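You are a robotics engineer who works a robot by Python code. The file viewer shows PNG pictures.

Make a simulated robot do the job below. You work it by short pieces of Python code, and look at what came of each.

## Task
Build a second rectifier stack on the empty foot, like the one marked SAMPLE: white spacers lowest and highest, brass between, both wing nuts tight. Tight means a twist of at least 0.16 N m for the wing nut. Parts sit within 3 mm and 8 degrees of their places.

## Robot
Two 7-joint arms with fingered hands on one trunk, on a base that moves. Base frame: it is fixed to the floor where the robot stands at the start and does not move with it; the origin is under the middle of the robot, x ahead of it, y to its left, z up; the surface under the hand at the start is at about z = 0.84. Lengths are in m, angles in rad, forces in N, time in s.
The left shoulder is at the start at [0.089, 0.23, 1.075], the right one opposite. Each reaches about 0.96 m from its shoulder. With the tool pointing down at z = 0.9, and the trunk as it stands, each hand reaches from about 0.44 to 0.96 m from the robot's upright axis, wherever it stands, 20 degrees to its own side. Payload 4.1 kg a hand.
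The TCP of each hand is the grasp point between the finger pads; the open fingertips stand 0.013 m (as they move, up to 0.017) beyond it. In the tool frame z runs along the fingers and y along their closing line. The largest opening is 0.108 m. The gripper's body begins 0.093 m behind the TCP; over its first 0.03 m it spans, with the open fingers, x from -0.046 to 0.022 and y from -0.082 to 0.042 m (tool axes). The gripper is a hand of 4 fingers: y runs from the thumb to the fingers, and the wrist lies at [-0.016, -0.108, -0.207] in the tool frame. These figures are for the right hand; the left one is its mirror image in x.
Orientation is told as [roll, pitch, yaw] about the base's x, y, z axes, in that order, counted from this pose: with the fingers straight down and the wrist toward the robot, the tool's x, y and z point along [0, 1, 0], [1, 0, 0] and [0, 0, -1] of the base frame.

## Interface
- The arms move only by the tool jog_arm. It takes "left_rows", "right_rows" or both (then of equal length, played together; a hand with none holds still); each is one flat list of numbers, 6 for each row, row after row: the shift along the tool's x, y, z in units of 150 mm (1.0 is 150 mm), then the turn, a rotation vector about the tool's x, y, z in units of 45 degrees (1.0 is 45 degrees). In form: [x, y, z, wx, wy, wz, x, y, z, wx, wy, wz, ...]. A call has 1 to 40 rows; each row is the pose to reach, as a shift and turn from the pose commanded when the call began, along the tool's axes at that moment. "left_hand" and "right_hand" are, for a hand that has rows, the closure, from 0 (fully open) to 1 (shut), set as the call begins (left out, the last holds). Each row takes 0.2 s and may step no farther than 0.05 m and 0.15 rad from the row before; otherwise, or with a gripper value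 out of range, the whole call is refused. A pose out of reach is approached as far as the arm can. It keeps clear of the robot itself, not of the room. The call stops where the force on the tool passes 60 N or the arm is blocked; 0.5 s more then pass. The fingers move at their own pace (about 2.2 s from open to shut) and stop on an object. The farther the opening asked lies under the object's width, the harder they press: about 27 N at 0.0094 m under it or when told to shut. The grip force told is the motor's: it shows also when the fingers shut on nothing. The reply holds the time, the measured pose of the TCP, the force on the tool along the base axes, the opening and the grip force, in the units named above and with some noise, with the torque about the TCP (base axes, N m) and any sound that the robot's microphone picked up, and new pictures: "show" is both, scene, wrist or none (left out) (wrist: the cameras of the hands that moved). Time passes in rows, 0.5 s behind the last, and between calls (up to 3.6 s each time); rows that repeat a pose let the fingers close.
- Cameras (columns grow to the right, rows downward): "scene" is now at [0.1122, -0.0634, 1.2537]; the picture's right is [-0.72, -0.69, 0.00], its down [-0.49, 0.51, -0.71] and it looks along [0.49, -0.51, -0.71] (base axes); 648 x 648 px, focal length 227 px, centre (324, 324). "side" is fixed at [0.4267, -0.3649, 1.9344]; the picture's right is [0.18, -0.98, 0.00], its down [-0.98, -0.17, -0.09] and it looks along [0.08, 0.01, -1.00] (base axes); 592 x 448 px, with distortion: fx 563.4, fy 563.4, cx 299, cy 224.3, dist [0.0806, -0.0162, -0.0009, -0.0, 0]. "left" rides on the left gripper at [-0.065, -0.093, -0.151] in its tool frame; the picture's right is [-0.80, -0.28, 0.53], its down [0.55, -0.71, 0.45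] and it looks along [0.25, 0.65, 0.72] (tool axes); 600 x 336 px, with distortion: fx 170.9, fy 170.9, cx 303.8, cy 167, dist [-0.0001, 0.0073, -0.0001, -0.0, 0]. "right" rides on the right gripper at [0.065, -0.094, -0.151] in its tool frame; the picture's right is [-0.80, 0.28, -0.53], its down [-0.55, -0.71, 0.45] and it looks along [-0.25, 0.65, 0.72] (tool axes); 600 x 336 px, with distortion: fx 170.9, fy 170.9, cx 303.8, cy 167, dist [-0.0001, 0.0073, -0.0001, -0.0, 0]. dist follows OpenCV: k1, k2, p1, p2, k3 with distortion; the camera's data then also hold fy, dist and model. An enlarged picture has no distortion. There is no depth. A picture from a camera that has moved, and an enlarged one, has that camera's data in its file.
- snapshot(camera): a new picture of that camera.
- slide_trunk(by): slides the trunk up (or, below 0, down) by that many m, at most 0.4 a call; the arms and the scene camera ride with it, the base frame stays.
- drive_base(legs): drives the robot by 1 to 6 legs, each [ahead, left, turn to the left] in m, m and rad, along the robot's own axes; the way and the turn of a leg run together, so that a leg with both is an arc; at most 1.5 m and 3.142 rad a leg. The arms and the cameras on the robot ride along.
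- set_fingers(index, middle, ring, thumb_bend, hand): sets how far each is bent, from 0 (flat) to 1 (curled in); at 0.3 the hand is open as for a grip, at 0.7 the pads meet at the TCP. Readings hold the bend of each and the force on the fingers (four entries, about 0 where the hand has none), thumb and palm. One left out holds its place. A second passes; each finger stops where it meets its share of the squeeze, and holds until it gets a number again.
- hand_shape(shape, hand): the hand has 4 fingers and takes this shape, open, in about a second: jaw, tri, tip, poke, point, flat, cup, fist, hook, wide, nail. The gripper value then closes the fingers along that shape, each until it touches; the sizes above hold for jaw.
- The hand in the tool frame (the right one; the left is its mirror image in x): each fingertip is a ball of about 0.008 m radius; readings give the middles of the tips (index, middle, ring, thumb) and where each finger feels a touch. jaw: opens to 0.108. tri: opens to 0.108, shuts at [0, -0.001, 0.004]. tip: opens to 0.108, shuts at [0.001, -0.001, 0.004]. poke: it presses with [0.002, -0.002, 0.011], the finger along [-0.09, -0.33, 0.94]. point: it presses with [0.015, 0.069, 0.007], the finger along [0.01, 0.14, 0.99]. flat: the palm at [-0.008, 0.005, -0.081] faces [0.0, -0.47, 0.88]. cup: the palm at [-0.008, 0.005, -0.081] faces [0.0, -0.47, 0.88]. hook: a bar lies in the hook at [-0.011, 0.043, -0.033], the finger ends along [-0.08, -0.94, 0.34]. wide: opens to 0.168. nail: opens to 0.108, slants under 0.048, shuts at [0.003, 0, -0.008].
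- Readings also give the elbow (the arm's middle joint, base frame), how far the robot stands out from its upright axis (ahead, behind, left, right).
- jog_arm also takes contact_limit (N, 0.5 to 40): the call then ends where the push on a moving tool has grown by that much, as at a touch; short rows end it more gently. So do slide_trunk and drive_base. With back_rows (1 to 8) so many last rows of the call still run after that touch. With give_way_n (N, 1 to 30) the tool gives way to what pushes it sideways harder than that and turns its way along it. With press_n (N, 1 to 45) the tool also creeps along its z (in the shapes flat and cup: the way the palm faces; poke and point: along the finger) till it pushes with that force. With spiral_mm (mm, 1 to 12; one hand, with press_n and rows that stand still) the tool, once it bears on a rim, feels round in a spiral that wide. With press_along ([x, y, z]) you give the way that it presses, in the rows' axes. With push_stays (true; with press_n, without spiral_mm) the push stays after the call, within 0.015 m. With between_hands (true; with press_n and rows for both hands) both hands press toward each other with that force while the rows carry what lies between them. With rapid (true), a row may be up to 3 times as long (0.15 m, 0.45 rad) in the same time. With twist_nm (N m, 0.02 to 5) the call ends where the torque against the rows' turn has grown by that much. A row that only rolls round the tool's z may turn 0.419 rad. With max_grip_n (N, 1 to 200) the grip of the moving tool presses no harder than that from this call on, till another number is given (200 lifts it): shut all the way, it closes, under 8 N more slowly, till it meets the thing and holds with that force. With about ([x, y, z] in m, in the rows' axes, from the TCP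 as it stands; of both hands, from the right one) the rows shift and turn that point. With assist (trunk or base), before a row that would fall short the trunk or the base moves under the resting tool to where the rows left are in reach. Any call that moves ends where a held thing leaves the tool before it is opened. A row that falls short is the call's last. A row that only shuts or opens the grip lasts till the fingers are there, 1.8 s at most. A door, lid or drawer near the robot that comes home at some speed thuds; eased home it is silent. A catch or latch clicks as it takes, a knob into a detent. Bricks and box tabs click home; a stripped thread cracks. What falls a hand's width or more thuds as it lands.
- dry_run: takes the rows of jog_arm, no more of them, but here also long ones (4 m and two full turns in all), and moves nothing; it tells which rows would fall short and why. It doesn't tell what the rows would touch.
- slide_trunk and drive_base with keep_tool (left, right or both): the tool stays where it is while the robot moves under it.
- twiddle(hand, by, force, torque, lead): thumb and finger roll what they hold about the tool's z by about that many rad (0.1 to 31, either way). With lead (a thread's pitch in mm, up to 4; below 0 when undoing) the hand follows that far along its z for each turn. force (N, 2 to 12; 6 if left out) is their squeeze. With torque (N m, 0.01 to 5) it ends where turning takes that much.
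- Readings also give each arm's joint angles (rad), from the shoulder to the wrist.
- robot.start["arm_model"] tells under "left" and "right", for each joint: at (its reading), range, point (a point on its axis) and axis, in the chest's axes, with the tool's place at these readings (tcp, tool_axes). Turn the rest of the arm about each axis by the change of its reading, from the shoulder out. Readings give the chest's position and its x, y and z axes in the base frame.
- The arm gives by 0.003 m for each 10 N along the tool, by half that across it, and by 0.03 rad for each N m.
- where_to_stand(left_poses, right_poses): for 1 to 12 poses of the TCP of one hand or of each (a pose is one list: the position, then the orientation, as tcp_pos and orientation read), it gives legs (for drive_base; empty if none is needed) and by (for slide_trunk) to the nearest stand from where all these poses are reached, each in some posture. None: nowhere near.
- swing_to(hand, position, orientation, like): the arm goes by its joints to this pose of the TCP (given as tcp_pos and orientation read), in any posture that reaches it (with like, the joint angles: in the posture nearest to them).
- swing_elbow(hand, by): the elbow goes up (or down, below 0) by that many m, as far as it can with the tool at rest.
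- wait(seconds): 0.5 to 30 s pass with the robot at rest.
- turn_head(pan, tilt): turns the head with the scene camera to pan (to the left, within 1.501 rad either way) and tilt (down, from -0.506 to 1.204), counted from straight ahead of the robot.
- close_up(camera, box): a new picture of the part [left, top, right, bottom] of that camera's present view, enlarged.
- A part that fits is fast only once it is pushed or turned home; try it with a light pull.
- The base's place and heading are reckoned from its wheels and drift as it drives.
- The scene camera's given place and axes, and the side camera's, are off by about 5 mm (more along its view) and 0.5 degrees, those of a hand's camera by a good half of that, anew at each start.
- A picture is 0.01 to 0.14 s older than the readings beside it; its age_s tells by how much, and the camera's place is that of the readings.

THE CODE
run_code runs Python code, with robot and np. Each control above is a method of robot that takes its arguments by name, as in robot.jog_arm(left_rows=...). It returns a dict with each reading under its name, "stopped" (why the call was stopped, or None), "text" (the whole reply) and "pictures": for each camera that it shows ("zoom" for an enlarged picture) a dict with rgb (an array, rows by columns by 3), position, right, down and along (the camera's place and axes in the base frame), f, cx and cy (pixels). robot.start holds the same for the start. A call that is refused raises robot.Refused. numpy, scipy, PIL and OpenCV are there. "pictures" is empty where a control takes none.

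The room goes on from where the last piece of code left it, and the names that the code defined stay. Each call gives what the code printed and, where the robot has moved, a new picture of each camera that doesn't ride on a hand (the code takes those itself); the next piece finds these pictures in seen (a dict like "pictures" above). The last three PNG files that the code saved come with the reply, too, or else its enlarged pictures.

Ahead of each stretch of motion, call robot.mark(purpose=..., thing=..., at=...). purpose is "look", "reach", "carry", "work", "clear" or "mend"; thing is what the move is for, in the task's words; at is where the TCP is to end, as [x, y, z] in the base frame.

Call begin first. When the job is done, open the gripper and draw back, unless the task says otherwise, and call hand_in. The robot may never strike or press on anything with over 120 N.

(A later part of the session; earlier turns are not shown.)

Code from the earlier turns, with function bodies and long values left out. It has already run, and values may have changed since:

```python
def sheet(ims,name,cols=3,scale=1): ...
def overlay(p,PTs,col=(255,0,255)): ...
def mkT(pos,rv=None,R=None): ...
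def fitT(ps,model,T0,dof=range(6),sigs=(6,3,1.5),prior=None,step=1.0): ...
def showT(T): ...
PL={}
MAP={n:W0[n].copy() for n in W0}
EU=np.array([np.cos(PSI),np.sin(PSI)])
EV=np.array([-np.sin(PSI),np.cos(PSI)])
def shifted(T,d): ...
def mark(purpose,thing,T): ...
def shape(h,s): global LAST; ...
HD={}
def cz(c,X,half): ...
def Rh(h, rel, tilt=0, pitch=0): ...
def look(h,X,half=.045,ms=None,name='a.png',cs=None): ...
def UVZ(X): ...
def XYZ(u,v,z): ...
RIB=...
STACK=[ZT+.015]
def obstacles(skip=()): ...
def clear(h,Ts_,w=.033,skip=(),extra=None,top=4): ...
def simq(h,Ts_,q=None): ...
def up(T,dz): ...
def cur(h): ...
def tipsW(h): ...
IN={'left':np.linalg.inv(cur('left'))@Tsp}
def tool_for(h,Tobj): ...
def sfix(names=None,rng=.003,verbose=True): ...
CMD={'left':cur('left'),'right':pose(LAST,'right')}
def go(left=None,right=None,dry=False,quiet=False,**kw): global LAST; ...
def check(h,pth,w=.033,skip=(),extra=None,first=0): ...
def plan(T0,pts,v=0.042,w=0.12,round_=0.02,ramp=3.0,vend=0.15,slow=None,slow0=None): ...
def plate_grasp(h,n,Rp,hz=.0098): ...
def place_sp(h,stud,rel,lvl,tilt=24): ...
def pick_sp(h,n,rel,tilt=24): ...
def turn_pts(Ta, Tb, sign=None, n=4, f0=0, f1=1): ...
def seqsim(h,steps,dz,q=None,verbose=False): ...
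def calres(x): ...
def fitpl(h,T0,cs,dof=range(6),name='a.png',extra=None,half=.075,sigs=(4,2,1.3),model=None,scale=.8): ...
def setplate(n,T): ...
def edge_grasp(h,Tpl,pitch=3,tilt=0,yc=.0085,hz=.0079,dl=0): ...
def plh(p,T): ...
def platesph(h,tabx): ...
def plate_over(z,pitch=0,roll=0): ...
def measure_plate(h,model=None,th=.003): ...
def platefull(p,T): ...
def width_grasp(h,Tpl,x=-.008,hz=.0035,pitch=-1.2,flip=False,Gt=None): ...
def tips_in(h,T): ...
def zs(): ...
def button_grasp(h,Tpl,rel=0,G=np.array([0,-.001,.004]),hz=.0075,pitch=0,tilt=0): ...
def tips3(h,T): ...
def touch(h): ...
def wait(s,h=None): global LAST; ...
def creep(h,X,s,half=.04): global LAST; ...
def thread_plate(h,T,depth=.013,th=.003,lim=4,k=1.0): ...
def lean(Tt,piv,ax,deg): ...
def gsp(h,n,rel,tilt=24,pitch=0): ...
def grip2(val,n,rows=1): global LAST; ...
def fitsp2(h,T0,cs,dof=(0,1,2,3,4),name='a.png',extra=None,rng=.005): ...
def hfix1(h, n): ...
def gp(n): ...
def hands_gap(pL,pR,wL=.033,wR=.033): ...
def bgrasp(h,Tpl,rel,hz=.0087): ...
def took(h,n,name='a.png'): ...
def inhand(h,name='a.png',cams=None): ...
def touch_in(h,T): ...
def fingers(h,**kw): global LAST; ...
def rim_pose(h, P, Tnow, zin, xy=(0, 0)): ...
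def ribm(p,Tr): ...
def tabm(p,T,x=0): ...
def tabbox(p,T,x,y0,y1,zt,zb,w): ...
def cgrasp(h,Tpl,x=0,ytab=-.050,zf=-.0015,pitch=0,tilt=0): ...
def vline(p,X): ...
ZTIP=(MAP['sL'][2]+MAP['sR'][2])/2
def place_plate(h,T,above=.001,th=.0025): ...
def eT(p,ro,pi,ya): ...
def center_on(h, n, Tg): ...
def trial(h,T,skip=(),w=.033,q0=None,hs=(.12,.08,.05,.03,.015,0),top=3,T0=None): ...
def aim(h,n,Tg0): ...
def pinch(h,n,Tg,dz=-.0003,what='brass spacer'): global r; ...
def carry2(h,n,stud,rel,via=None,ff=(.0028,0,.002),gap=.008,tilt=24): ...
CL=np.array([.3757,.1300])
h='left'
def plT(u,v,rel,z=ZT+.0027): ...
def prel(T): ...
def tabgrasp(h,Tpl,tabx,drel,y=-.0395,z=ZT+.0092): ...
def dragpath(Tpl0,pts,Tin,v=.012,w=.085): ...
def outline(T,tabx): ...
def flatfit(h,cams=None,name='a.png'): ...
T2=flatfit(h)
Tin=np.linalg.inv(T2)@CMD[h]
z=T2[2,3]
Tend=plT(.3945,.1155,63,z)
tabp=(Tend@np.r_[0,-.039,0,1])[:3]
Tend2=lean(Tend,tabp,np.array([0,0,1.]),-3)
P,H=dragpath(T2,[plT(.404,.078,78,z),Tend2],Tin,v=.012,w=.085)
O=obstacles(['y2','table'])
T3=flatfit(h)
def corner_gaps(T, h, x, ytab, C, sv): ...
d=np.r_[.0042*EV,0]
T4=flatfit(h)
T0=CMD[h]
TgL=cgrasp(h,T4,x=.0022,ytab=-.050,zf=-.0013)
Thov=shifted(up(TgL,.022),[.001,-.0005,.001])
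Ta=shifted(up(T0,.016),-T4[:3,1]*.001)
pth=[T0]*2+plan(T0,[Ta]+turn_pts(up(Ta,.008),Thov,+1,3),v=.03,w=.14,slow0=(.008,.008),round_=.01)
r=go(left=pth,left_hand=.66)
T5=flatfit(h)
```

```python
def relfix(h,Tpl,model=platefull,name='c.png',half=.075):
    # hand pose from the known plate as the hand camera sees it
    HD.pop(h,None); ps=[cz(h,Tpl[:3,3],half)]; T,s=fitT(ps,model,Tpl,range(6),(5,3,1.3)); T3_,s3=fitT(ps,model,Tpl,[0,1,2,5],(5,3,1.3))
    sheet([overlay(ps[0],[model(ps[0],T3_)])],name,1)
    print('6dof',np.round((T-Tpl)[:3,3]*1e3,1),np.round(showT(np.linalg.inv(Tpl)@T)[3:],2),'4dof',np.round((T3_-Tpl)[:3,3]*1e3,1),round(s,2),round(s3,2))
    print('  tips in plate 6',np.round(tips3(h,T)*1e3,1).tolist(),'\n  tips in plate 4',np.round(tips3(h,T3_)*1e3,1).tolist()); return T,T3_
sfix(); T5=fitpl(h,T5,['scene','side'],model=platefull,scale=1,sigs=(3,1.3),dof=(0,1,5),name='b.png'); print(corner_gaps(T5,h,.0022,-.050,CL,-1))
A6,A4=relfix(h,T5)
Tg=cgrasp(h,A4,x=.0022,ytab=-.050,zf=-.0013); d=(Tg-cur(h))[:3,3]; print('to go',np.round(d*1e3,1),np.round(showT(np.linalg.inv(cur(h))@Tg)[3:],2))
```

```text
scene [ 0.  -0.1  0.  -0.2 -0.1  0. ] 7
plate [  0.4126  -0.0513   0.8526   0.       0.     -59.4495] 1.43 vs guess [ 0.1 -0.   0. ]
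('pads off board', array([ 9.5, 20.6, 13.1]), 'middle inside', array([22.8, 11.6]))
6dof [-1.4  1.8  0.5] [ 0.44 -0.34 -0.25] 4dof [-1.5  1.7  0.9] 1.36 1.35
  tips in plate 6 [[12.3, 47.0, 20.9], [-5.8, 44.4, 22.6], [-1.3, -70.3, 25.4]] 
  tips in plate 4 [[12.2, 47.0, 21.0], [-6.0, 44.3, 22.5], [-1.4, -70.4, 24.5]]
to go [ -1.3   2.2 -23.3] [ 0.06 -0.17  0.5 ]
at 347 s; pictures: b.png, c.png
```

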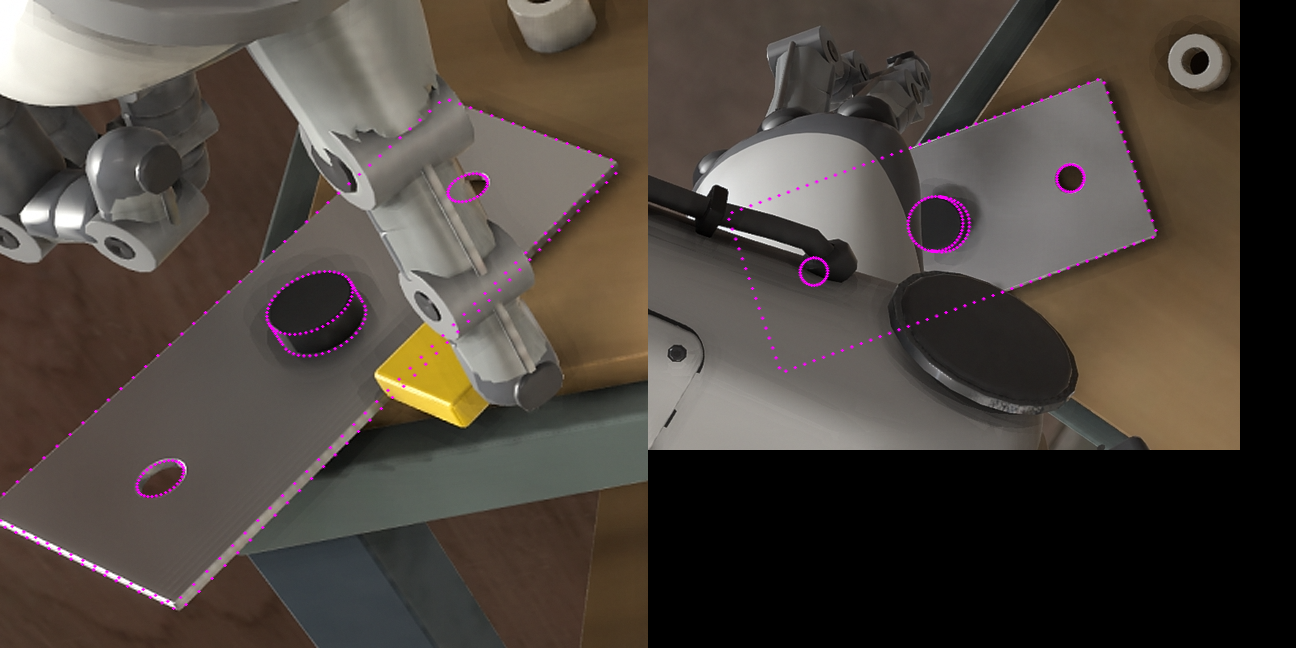

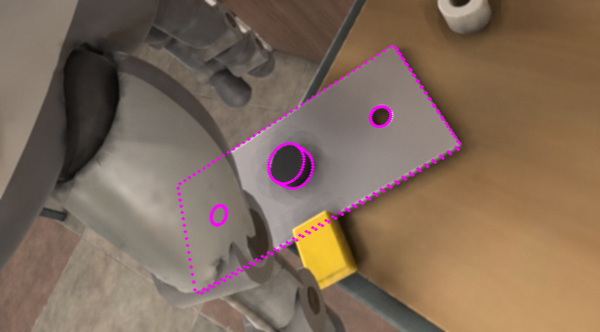

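```python
D=Tg@np.linalg.inv(cur(h)); Tc=mkT(CMD[h][:3,3]+d,R=D[:3,:3]@CMD[h][:3,:3]); mark('reach','yellow plate',Tc)
r=go(left=[up(Tc,.017),up(Tc,.010),up(Tc,.005),up(Tc,.002),up(Tc,.0005),Tc],left_hand=.15); touch(h)
A6,A4=relfix(h,T5); sfix(verbose=False)
ps=look(h,tipsW(h)[3],.035,cs=['scene',h],name='b.png')
```

```text
t 349.0 left [0.4032, -0.0567, 0.8547] [ 0.2 -0.1 30.8] F [0.6, -0.3, 1.0] M [-0.02, 0.01, 0.0] w 0.0905 g 0.0 q [ 1.97  1.06 -1.95  2.19 -1.73  1.55 -0.62]
   read-cmd mm [-1.1  1.3 -0.5] mrad [6. 1. 2.]
touch-centre [None, None, None, None] [0.1, 0.0, 0.0, 0.0, 0.1, 0.0] [[-9.8, 54.2, 4.2], [9.3, 53.0, 4.2], [27.1, -8.0, -59.8], [6.1, -51.7, 2.0]]
6dof [-1.4  1.6 -0.3] [ 0.37 -0.86 -0.55] 4dof [-1.6  1.6  0. ] 1.25 1.21
  tips in plate 6 [[11.2, 43.9, -2.3], [-7.9, 42.5, -1.9], [-3.3, -62.2, 0.8]] 
  tips in plate 4 [[11.6, 44.0, -2.1], [-7.5, 42.7, -2.0], [-3.7, -62.0, 0.0]]
at 349 s; pictures: scene, side, c.png, b.png
```

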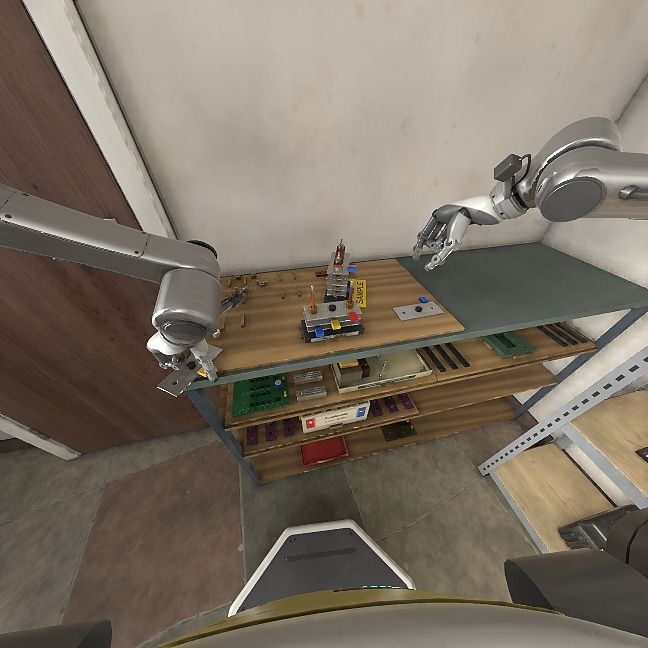

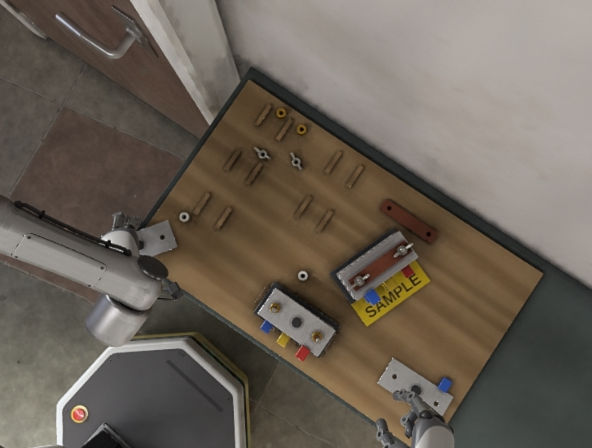

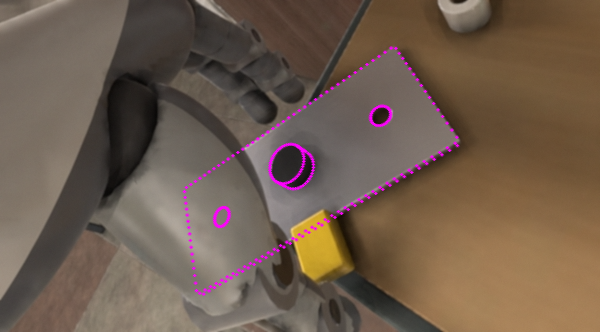

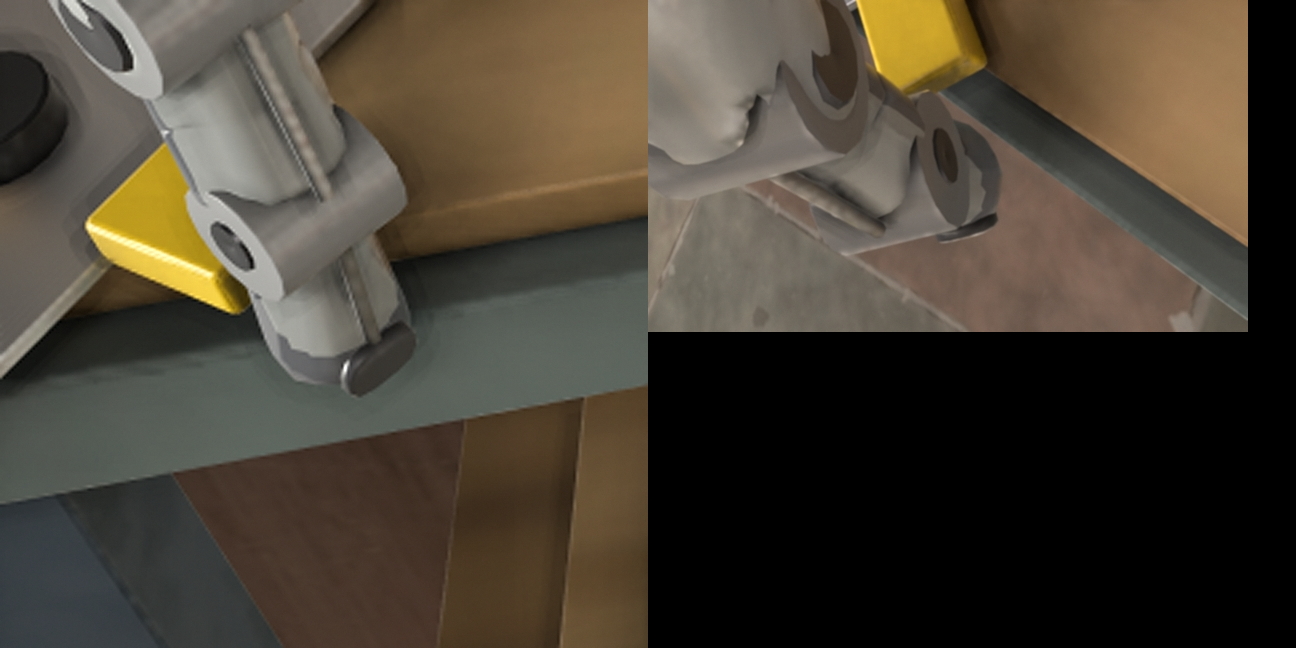

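```python
Tg=shifted(CMD[h],-T5[:3,1]*.0014+T5[:3,0]*.0006+[0,0,.0005])
r=go(left=[Tg]*5,left_hand=1,max_grip_n=7); IN[h]=np.linalg.inv(cur(h))@A4
A6,A4=relfix(h,T5); T1=inhand(h,cams=['scene',h,'side']); print(corner_gaps(T1,h,.0022,-.050,CL,-1))
```

```text
t 350.5 left [0.402, -0.0586, 0.8557] [ 0.2 -0.1 30.8] F [-0.1, 0.6, 0.3] M [0.0, 0.06, 0.02] w 0.0748 g 6.8 q [ 1.98  1.06 -1.94  2.19 -1.72  1.56 -0.62]
   read-cmd mm [-1.4  0.6  0. ] mrad [6. 1. 2.]
6dof [-0.6  1.4 -0. ] [ 0.03 -0.63 -0.64] 4dof [ 0.3  2.5 -1.4] 1.22 1.13
  tips in plate 6 [[10.6, 33.1, -0.7], [-7.5, 32.4, -0.5], [-1.2, -56.9, 0.2]] 
  tips in plate 4 [[10.7, 31.9, 0.8], [-7.4, 30.9, 0.8], [-0.0, -58.2, 1.6]]
hfix: too few ['w1']
touch-centre [[-0.6, -6.8, 0.6], [-0.4, -5.7, 0.6], None, [0.4, 5.5, 0.7]] [3.4, 2.9, 0.1, 0.1, 6.5, 0.0] [[-8.7, 46.0, 3.7], [9.4, 45.5, 3.8], [27.1, -7.5, -64.6], [4.4, -43.8, 2.9]]
plate [  0.4135  -0.0509   0.8529  -0.074   -0.4243 -59.9745] 1.09 vs guess [ 2.5 -1.2  0.3]
tips in plate [[9.0, 32.3, -0.9], [-9.1, 31.6, -0.9], [-2.9, -57.6, -0.2]] IN [   0.0008    0.0138    0.0028  179.871     0.5969 -179.2581]
('pads off board', array([10. , 21.2, 12.8]), 'middle inside', array([23.5, 10.9]))
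at 350 s; pictures: scene, side, c.png, a.png
```

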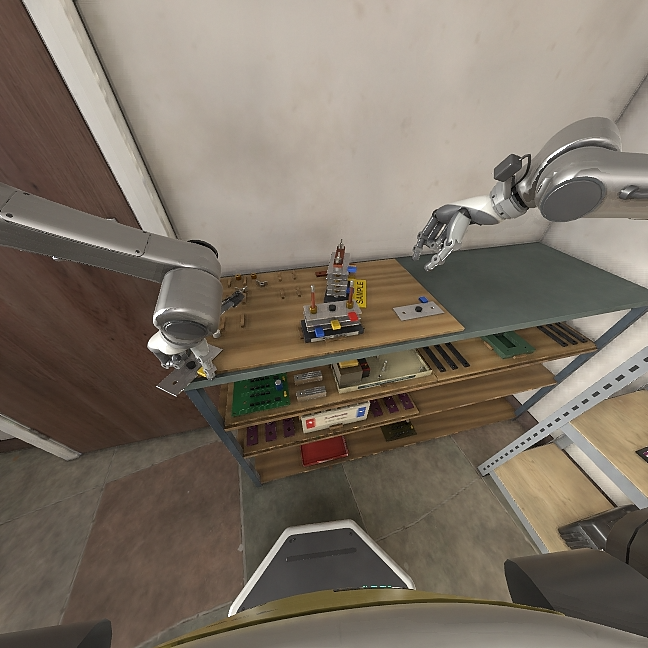

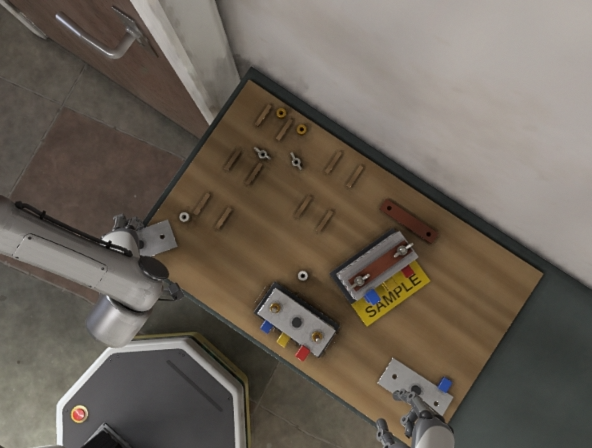

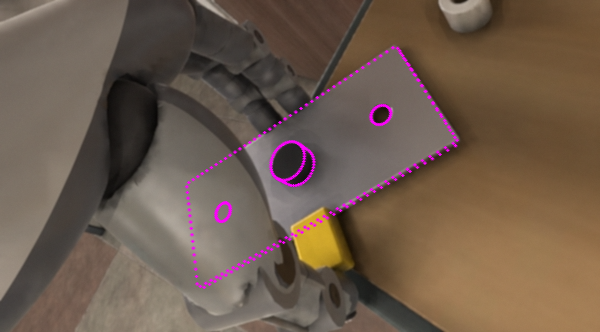

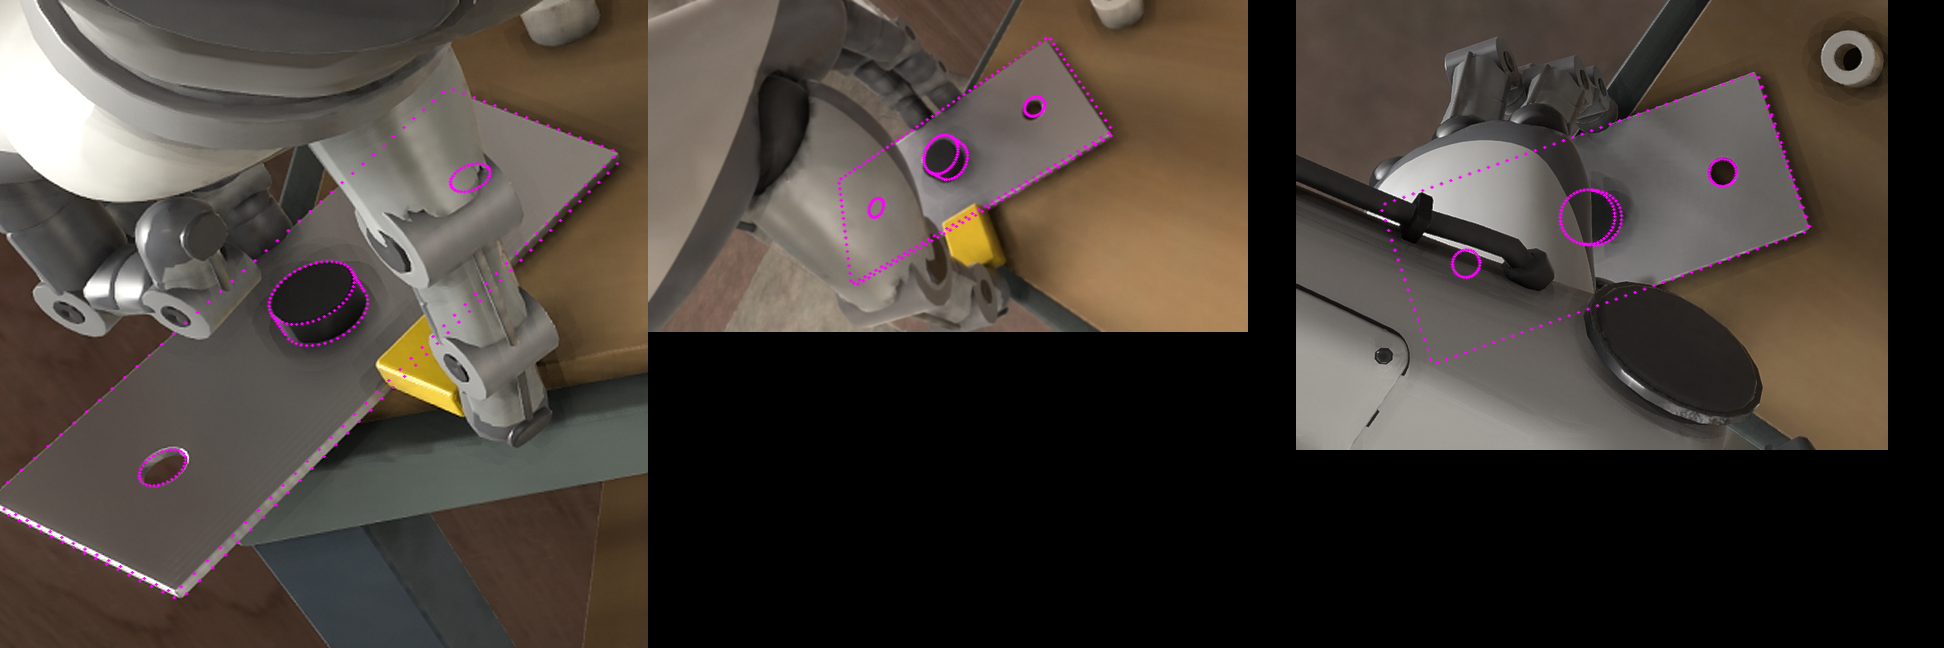

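```python
T0=CMD[h]; Tb=shifted(up(T0,.032),np.r_[.018*EU-.05*EV,0]); Tb=lean(Tb,Tb[:3,3],np.array([0,0,1.]),-10)
pth=plan(T0,[up(T0,.018),Tb],v=.02,w=.08,round_=.008,slow0=(.006,.005)); print(np.round([(x[:3,3]-T0[:3,3])*1e3 for x in pth],1).tolist())
mark('carry','yellow plate',Tb); r=go(left=pth); T2=inhand(h,cams=['scene',h,'side'])
```

```text
[[-0.0, -0.0, 2.0], [-0.0, -0.0, 6.4], [-0.0, -0.1, 11.8], [-0.2, -3.3, 18.3], [-0.9, -13.8, 21.6], [-1.9, -28.6, 25.5], [-2.8, -42.3, 29.2], [-3.4, -50.5, 31.3], [-3.6, -53.0, 32.0]]
t 352.8 left [0.3989, -0.1123, 0.8883] [-0.3  0.3 20.5] F [0.8, 0.4, -0.4] M [0.0, -0.02, -0.01] w 0.0755 g 6.8 q [ 2.04  1.01 -1.88  2.13 -1.7   1.52 -0.79]
   read-cmd mm [-1.  -0.1  0.6] mrad [-3.  3. -4.]
touch-centre [[-0.2, -4.9, 0.6], [-1.0, -4.5, 0.7], None, [1.2, 7.3, -0.1]] [3.5, 2.9, 0.0, 0.0, 6.3, 0.0] [[-8.7, 46.0, 3.7], [9.4, 45.5, 3.8], [27.0, -3.7, -71.4], [4.4, -43.8, 2.9]]
plate [  0.4115  -0.1052   0.8864  -0.9405  -1.6159 -69.7927] 1.15 vs guess [-1.3  1.2  0.5]
tips in plate [[10.8, 33.1, -1.3], [-7.3, 32.5, -1.0], [-1.8, -56.8, -1.3]] IN [   0.0023    0.013     0.0022  179.3084    1.3377 -179.6844]
at 353 s; pictures: scene, side, a.png
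```

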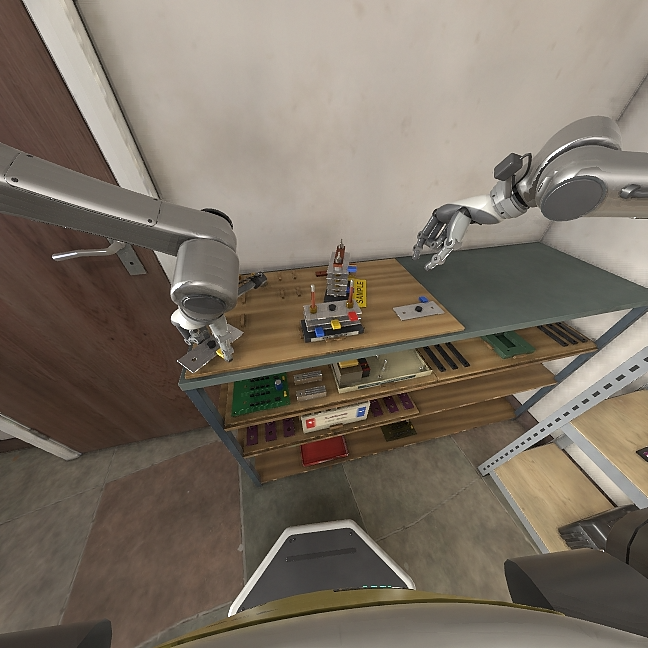

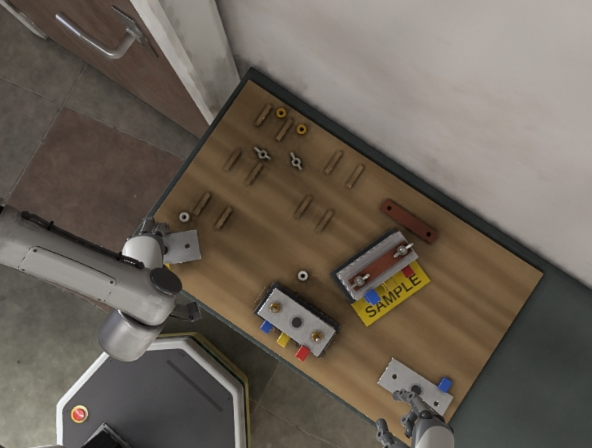

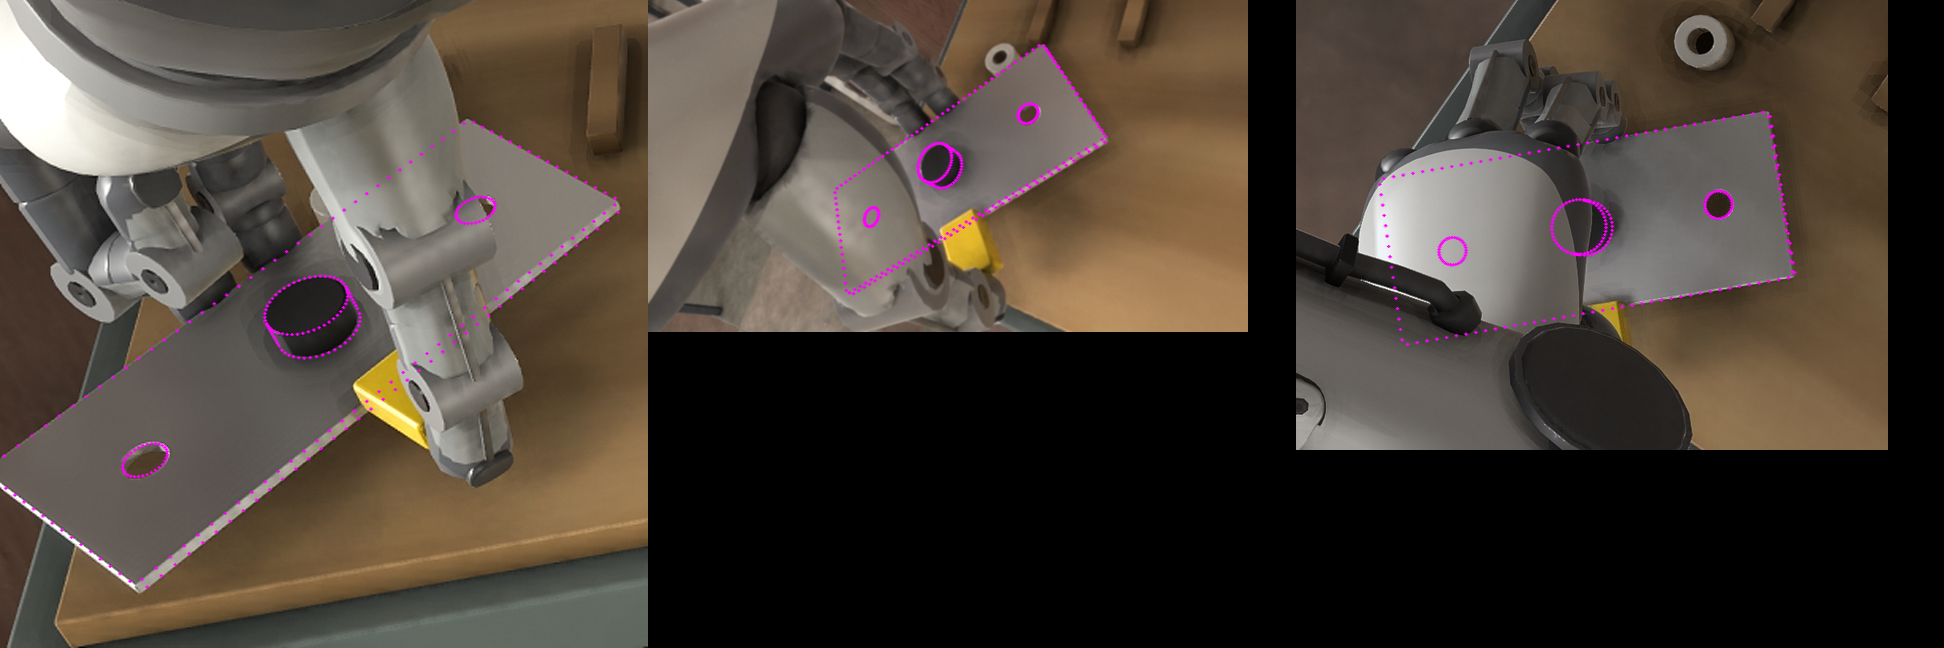

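```python
Tp=plate_over(ZTIP+.0025+.008); Th=shifted(tool_for(h,Tp),[.003,-.0005,.003]); T0=CMD[h]
b=mkT(XYZ(.445,.0,.97),R=Rh(h,22,0)); c=mkT(np.r_[XYZ(.442,-.08,0)[:2],Th[2,3]+.022],R=Th[:3,:3])
pth=plan(T0,[b,c,up(Th,.018),Th],v=.03,w=.10,round_=.02,slow=(.012,.008))
check(h,pth,w=.078,extra=platesph(h,0),first=1)
mark('carry','yellow plate',Th); r=go(left=pth)
T3=measure_plate(h,platefull,.0025); touch(h); print(np.round(tips3(h,T3)*1e3,1).tolist(),showT(IN[h]))
```

```text
left 17 q [ 2.18  0.59 -1.64  1.63 -1.58  1.35 -1.53] margin 0.39(j4) err 0.0000 dq 0.13 elb [0.32 0.12 1.3 ]
    [('sL', (10.0, 30)), ('sR', (10.0, 30)), ('w1', (36.7, 0)), ('table', (41.6, 0)), ('ribs', (47.4, 0))]
t 356.7 left [0.3179, -0.37, 1.0036] [  1.1  -0.4 -23.5] F [-0.5, 1.0, -0.5] M [0.01, 0.0, -0.03] w 0.0737 g 7.4 q [ 2.18  0.6  -1.65  1.64 -1.58  1.34 -1.54]
   read-cmd mm [-0.5  0.1 -0.1] mrad [-2.  6. -3.]
left true-read mm [-0.1  0.3 -0.8] rot mrad [-0.1  0.8  0.7] ['sS', 'hbl2b', 'dbl2', 'w1', 'hbl2a']
true-cmd [-0.6  0.4 -0.9] [3.4, 2.9, 0.1, 0.1, 6.3, 0.1] [-0.0087, 0.046, 0.0037] [0.0044, -0.0438, 0.0029]
plate [   0.3304   -0.3726    0.9995   -0.5288   -0.3496 -114.0464] 1.24 vs guess [-0.3  0.1 -1.2]
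sL hole bottom - stud, u v z mm [2.2 0.7 8.6]
sR hole bottom - stud, u v z mm [1.6 0.8 9.1]
rel foot rpy [-0.53 -0.35 -0.42]
touch-centre [[-0.2, -5.7, 0.5], [-0.4, -5.3, -0.1], None, [0.7, 6.5, 0.0]] [3.4, 2.9, 0.1, 0.1, 6.3, 0.1] [[-8.7, 46.0, 3.7], [9.0, 46.3, 5.2], [27.0, -3.7, -71.4], [4.4, -43.8, 2.9]]
[[10.7, 33.4, -0.0], [-7.1, 33.6, -1.1], [-1.6, -56.5, -0.3]] [   0.0023    0.0127    0.0034  179.1194    1.4384 -179.4891]
at 357 s; pictures: scene, side, a.png
```

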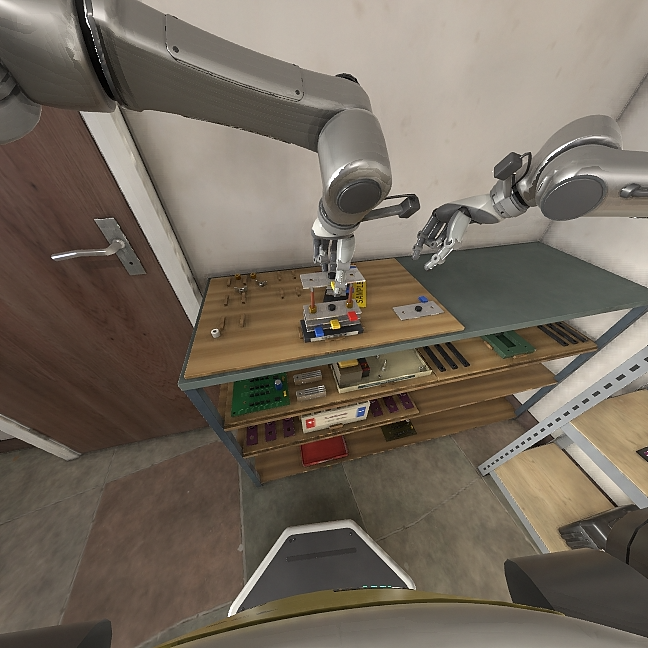

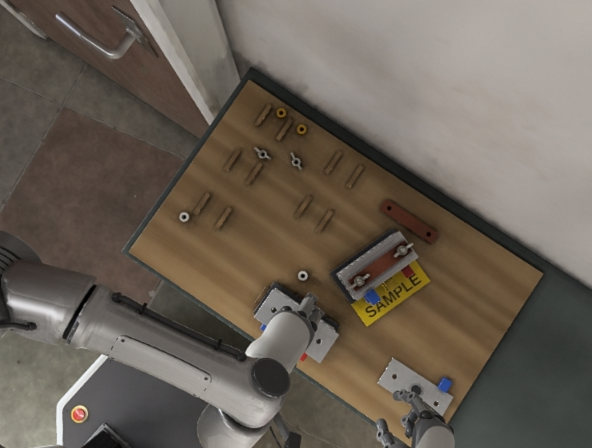

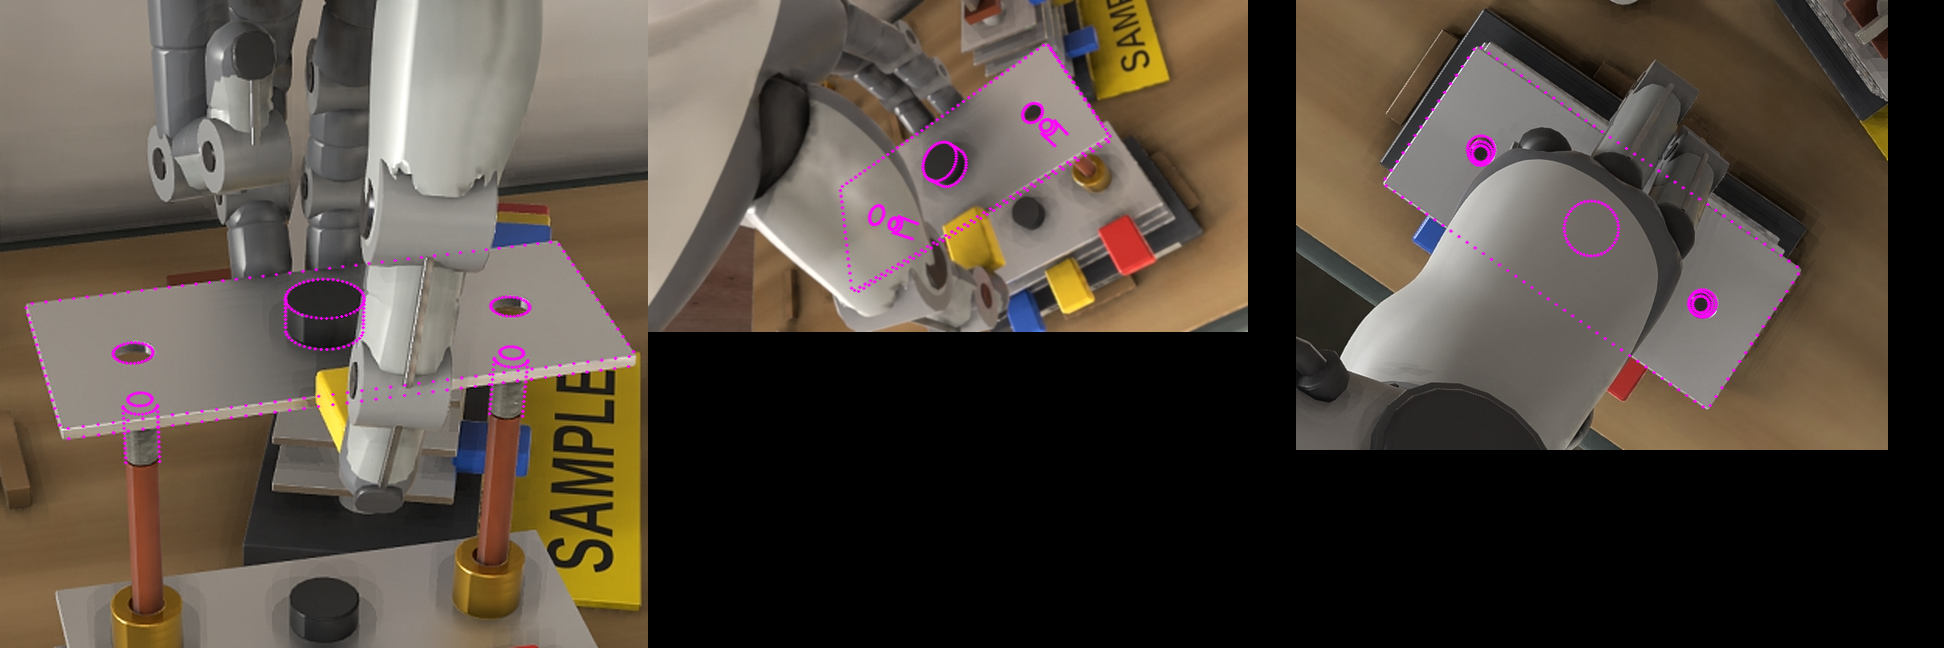

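```python
pth,seat=place_plate(h,T3,above=.0015); mark('carry','yellow plate',pth[-1]); r=go(left=pth,contact_limit=4); print(r['stopped'],seat,np.round(pth[-1][:3,3],4))
T4=inhand(h,cams=[h,'scene','side'])
```

```text
t 360.2 left [0.3159, -0.37, 0.9346] [  1.7  -1.  -23. ] F [0.5, 1.2, 0.5] M [0.0, 0.02, 0.02] w 0.0737 g 7.0 q [ 2.12  0.54 -1.7   1.69 -1.69  1.3  -1.4 ]
   read-cmd mm [-0.4  0.1 -1.9] mrad [ 1.  3. -1.]
None 0.9309999999999999 [ 0.3163 -0.3701  0.9365]
touch-centre [[-0.1, -5.3, 0.2], [-0.6, -5.8, -0.9], None, [0.3, 5.3, -0.9]] [3.2, 3.1, 0.1, 0.1, 6.4, 0.0] [[-8.7, 46.0, 3.7], [9.5, 46.1, 4.7], [27.0, -3.7, -71.4], [4.4, -43.8, 2.9]]
plate [   0.3288   -0.3735    0.933     0.6095    1.3796 -114.5085] 1.07 vs guess [ 0.8  0.1 -0.1]
tips in plate [[10.5, 33.0, -0.0], [-7.7, 32.6, -1.0], [-0.2, -57.2, 0.2]] IN [   0.0027    0.0133    0.0035  179.6401    0.2243 -178.4614]
at 360 s; pictures: scene, side, a.png
```

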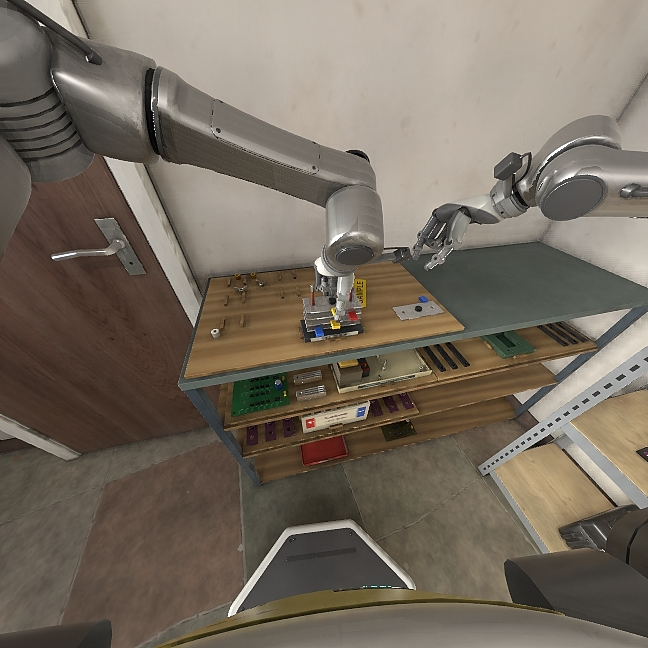

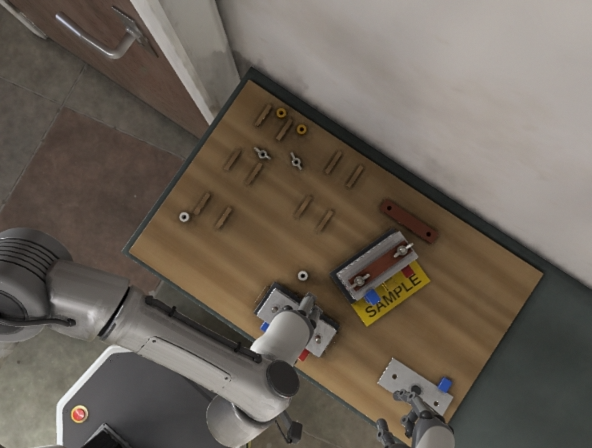

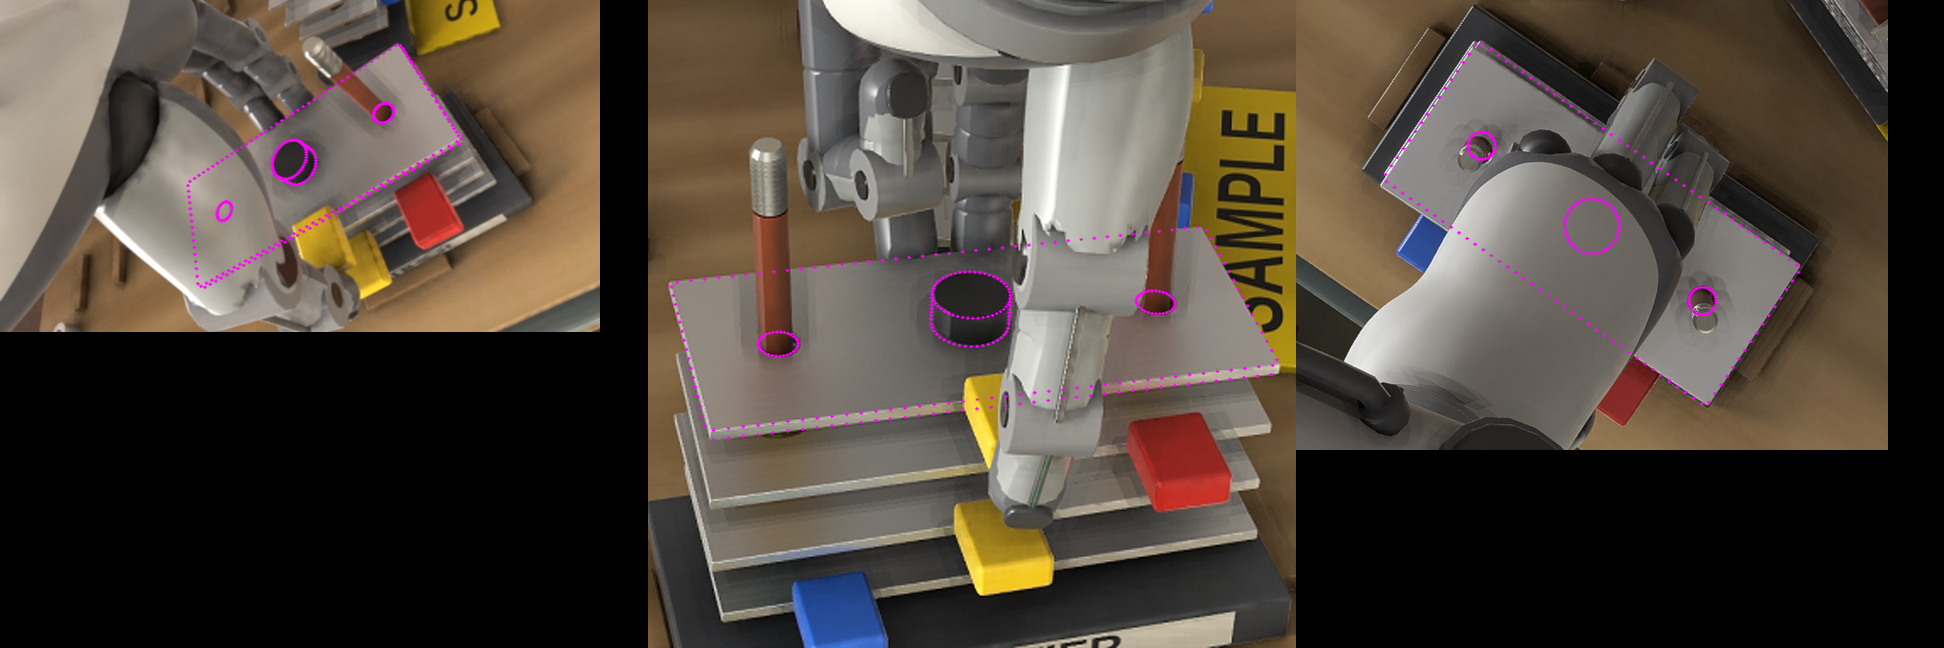

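```python
STACK.append(.9315); T0=CMD[h]; Tu=mkT(T0[:3,3]+[0,0,.080]+np.r_[-.001*EV,0],R=T0[:3,:3])
pth=[T0]*2+plan(T0,[Tu],v=.035,slow0=(.012,.012)); mark('clear','yellow plate',Tu); r=go(left=pth,left_hand=.17)
shape(h,'tip'); sfix(); T5=fitpl(h,plate_over(STACK[-1]),['scene',h],model=platefull,name='b.png',scale=1)
for n in('b2','b1'):
  res=[]
  for tilt in(12,18,24):
    for rel in range(5,45,5):
        T=gsp(h,n,rel,tilt); c=clear(h,[up(T,z) for z in(.08,.05,.03,.015,0)],.027,skip=('table',n)+(('b2',) if n=='b1' else ()),top=2); res.append((c[0][1][0],tilt,rel,c))
  for x in sorted(res,key=lambda a:-a[0])[:6]: print(n,x[1:])
pa=cz('side',MAP['b1'],.05); pb=cz('scene',MAP['b1'],.06); sheet([pb,pa],'a.png',2); print(np.round(UVZ(np.array(RIB)),3))
```

```text
t 363.2 left [0.3163, -0.3709, 1.0171] [  1.7  -0.9 -23. ] F [-0.3, 1.1, -0.1] M [-0.01, 0.02, -0.02] w 0.0875 g 0.0 q [ 2.2   0.6  -1.64  1.62 -1.57  1.36 -1.55]
   read-cmd mm [0.4 0.1 0.6] mrad [ 2.  5. -1.]
left tip [0.3, 0.9, 0.95, 0.31] [[-0.0013, 0.0614, 0.0036], [0.0103, -0.004, -0.0458], [0.0272, -0.0068, -0.0596], [0.0076, -0.061, 0.0023]] 0.1056
scene [ 0.4 -0.8 -0.8 -0.2 -0.6  0. ] 7
plate [   0.3278   -0.3728    0.9319   -0.1664    0.1313 -113.107 ] 1.53 vs guess [-0.5 -0.3  0.4]
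b2 (12, 25, [('wall', (9.7, 0)), ('n2', (9.9, 4))])
b2 (12, 30, [('ribs', (9.6, 4)), ('n2', (10.3, 4))])
b2 (24, 20, [('n2', (9.5, 4)), ('wall', (10.7, 0))])
b2 (18, 20, [('wall', (9.3, 0)), ('n2', (9.8, 4))])
b2 (18, 25, [('n2', (9.1, 4)), ('wall', (11.4, 0))])
b2 (18, 30, [('n2', (9.1, 4)), ('ribs', (9.7, 4))])
b1 (24, 15, [('wall', (3.9, 0)), ('ribs', (5.1, 4))])
b1 (18, 20, [('ribs', (3.4, 4)), ('wall', (4.7, 0))])
b1 (12, 20, [('wall', (3.3, 0)), ('ribs', (3.4, 4))])
b1 (24, 20, [('ribs', (3.3, 4)), ('wall', (6.0, 0))])
b1 (18, 15, [('wall', (2.9, 0)), ('ribs', (5.1, 4))])
b1 (24, 10, [('wall', (2.0, 0)), ('ribs', (6.9, 4))])
[[ 0.741  0.064  0.858]
 [ 0.743  0.016  0.858]
 [ 0.636  0.065  0.858]
 [ 0.639  0.015  0.858]
 [ 0.741 -0.1    0.858]
 [ 0.741 -0.149  0.858]
 [ 0.635 -0.148  0.858]
 [ 0.533  0.062  0.858]
 [ 0.535  0.014  0.858]]
at 364 s; pictures: scene, side, b.png, a.png
```

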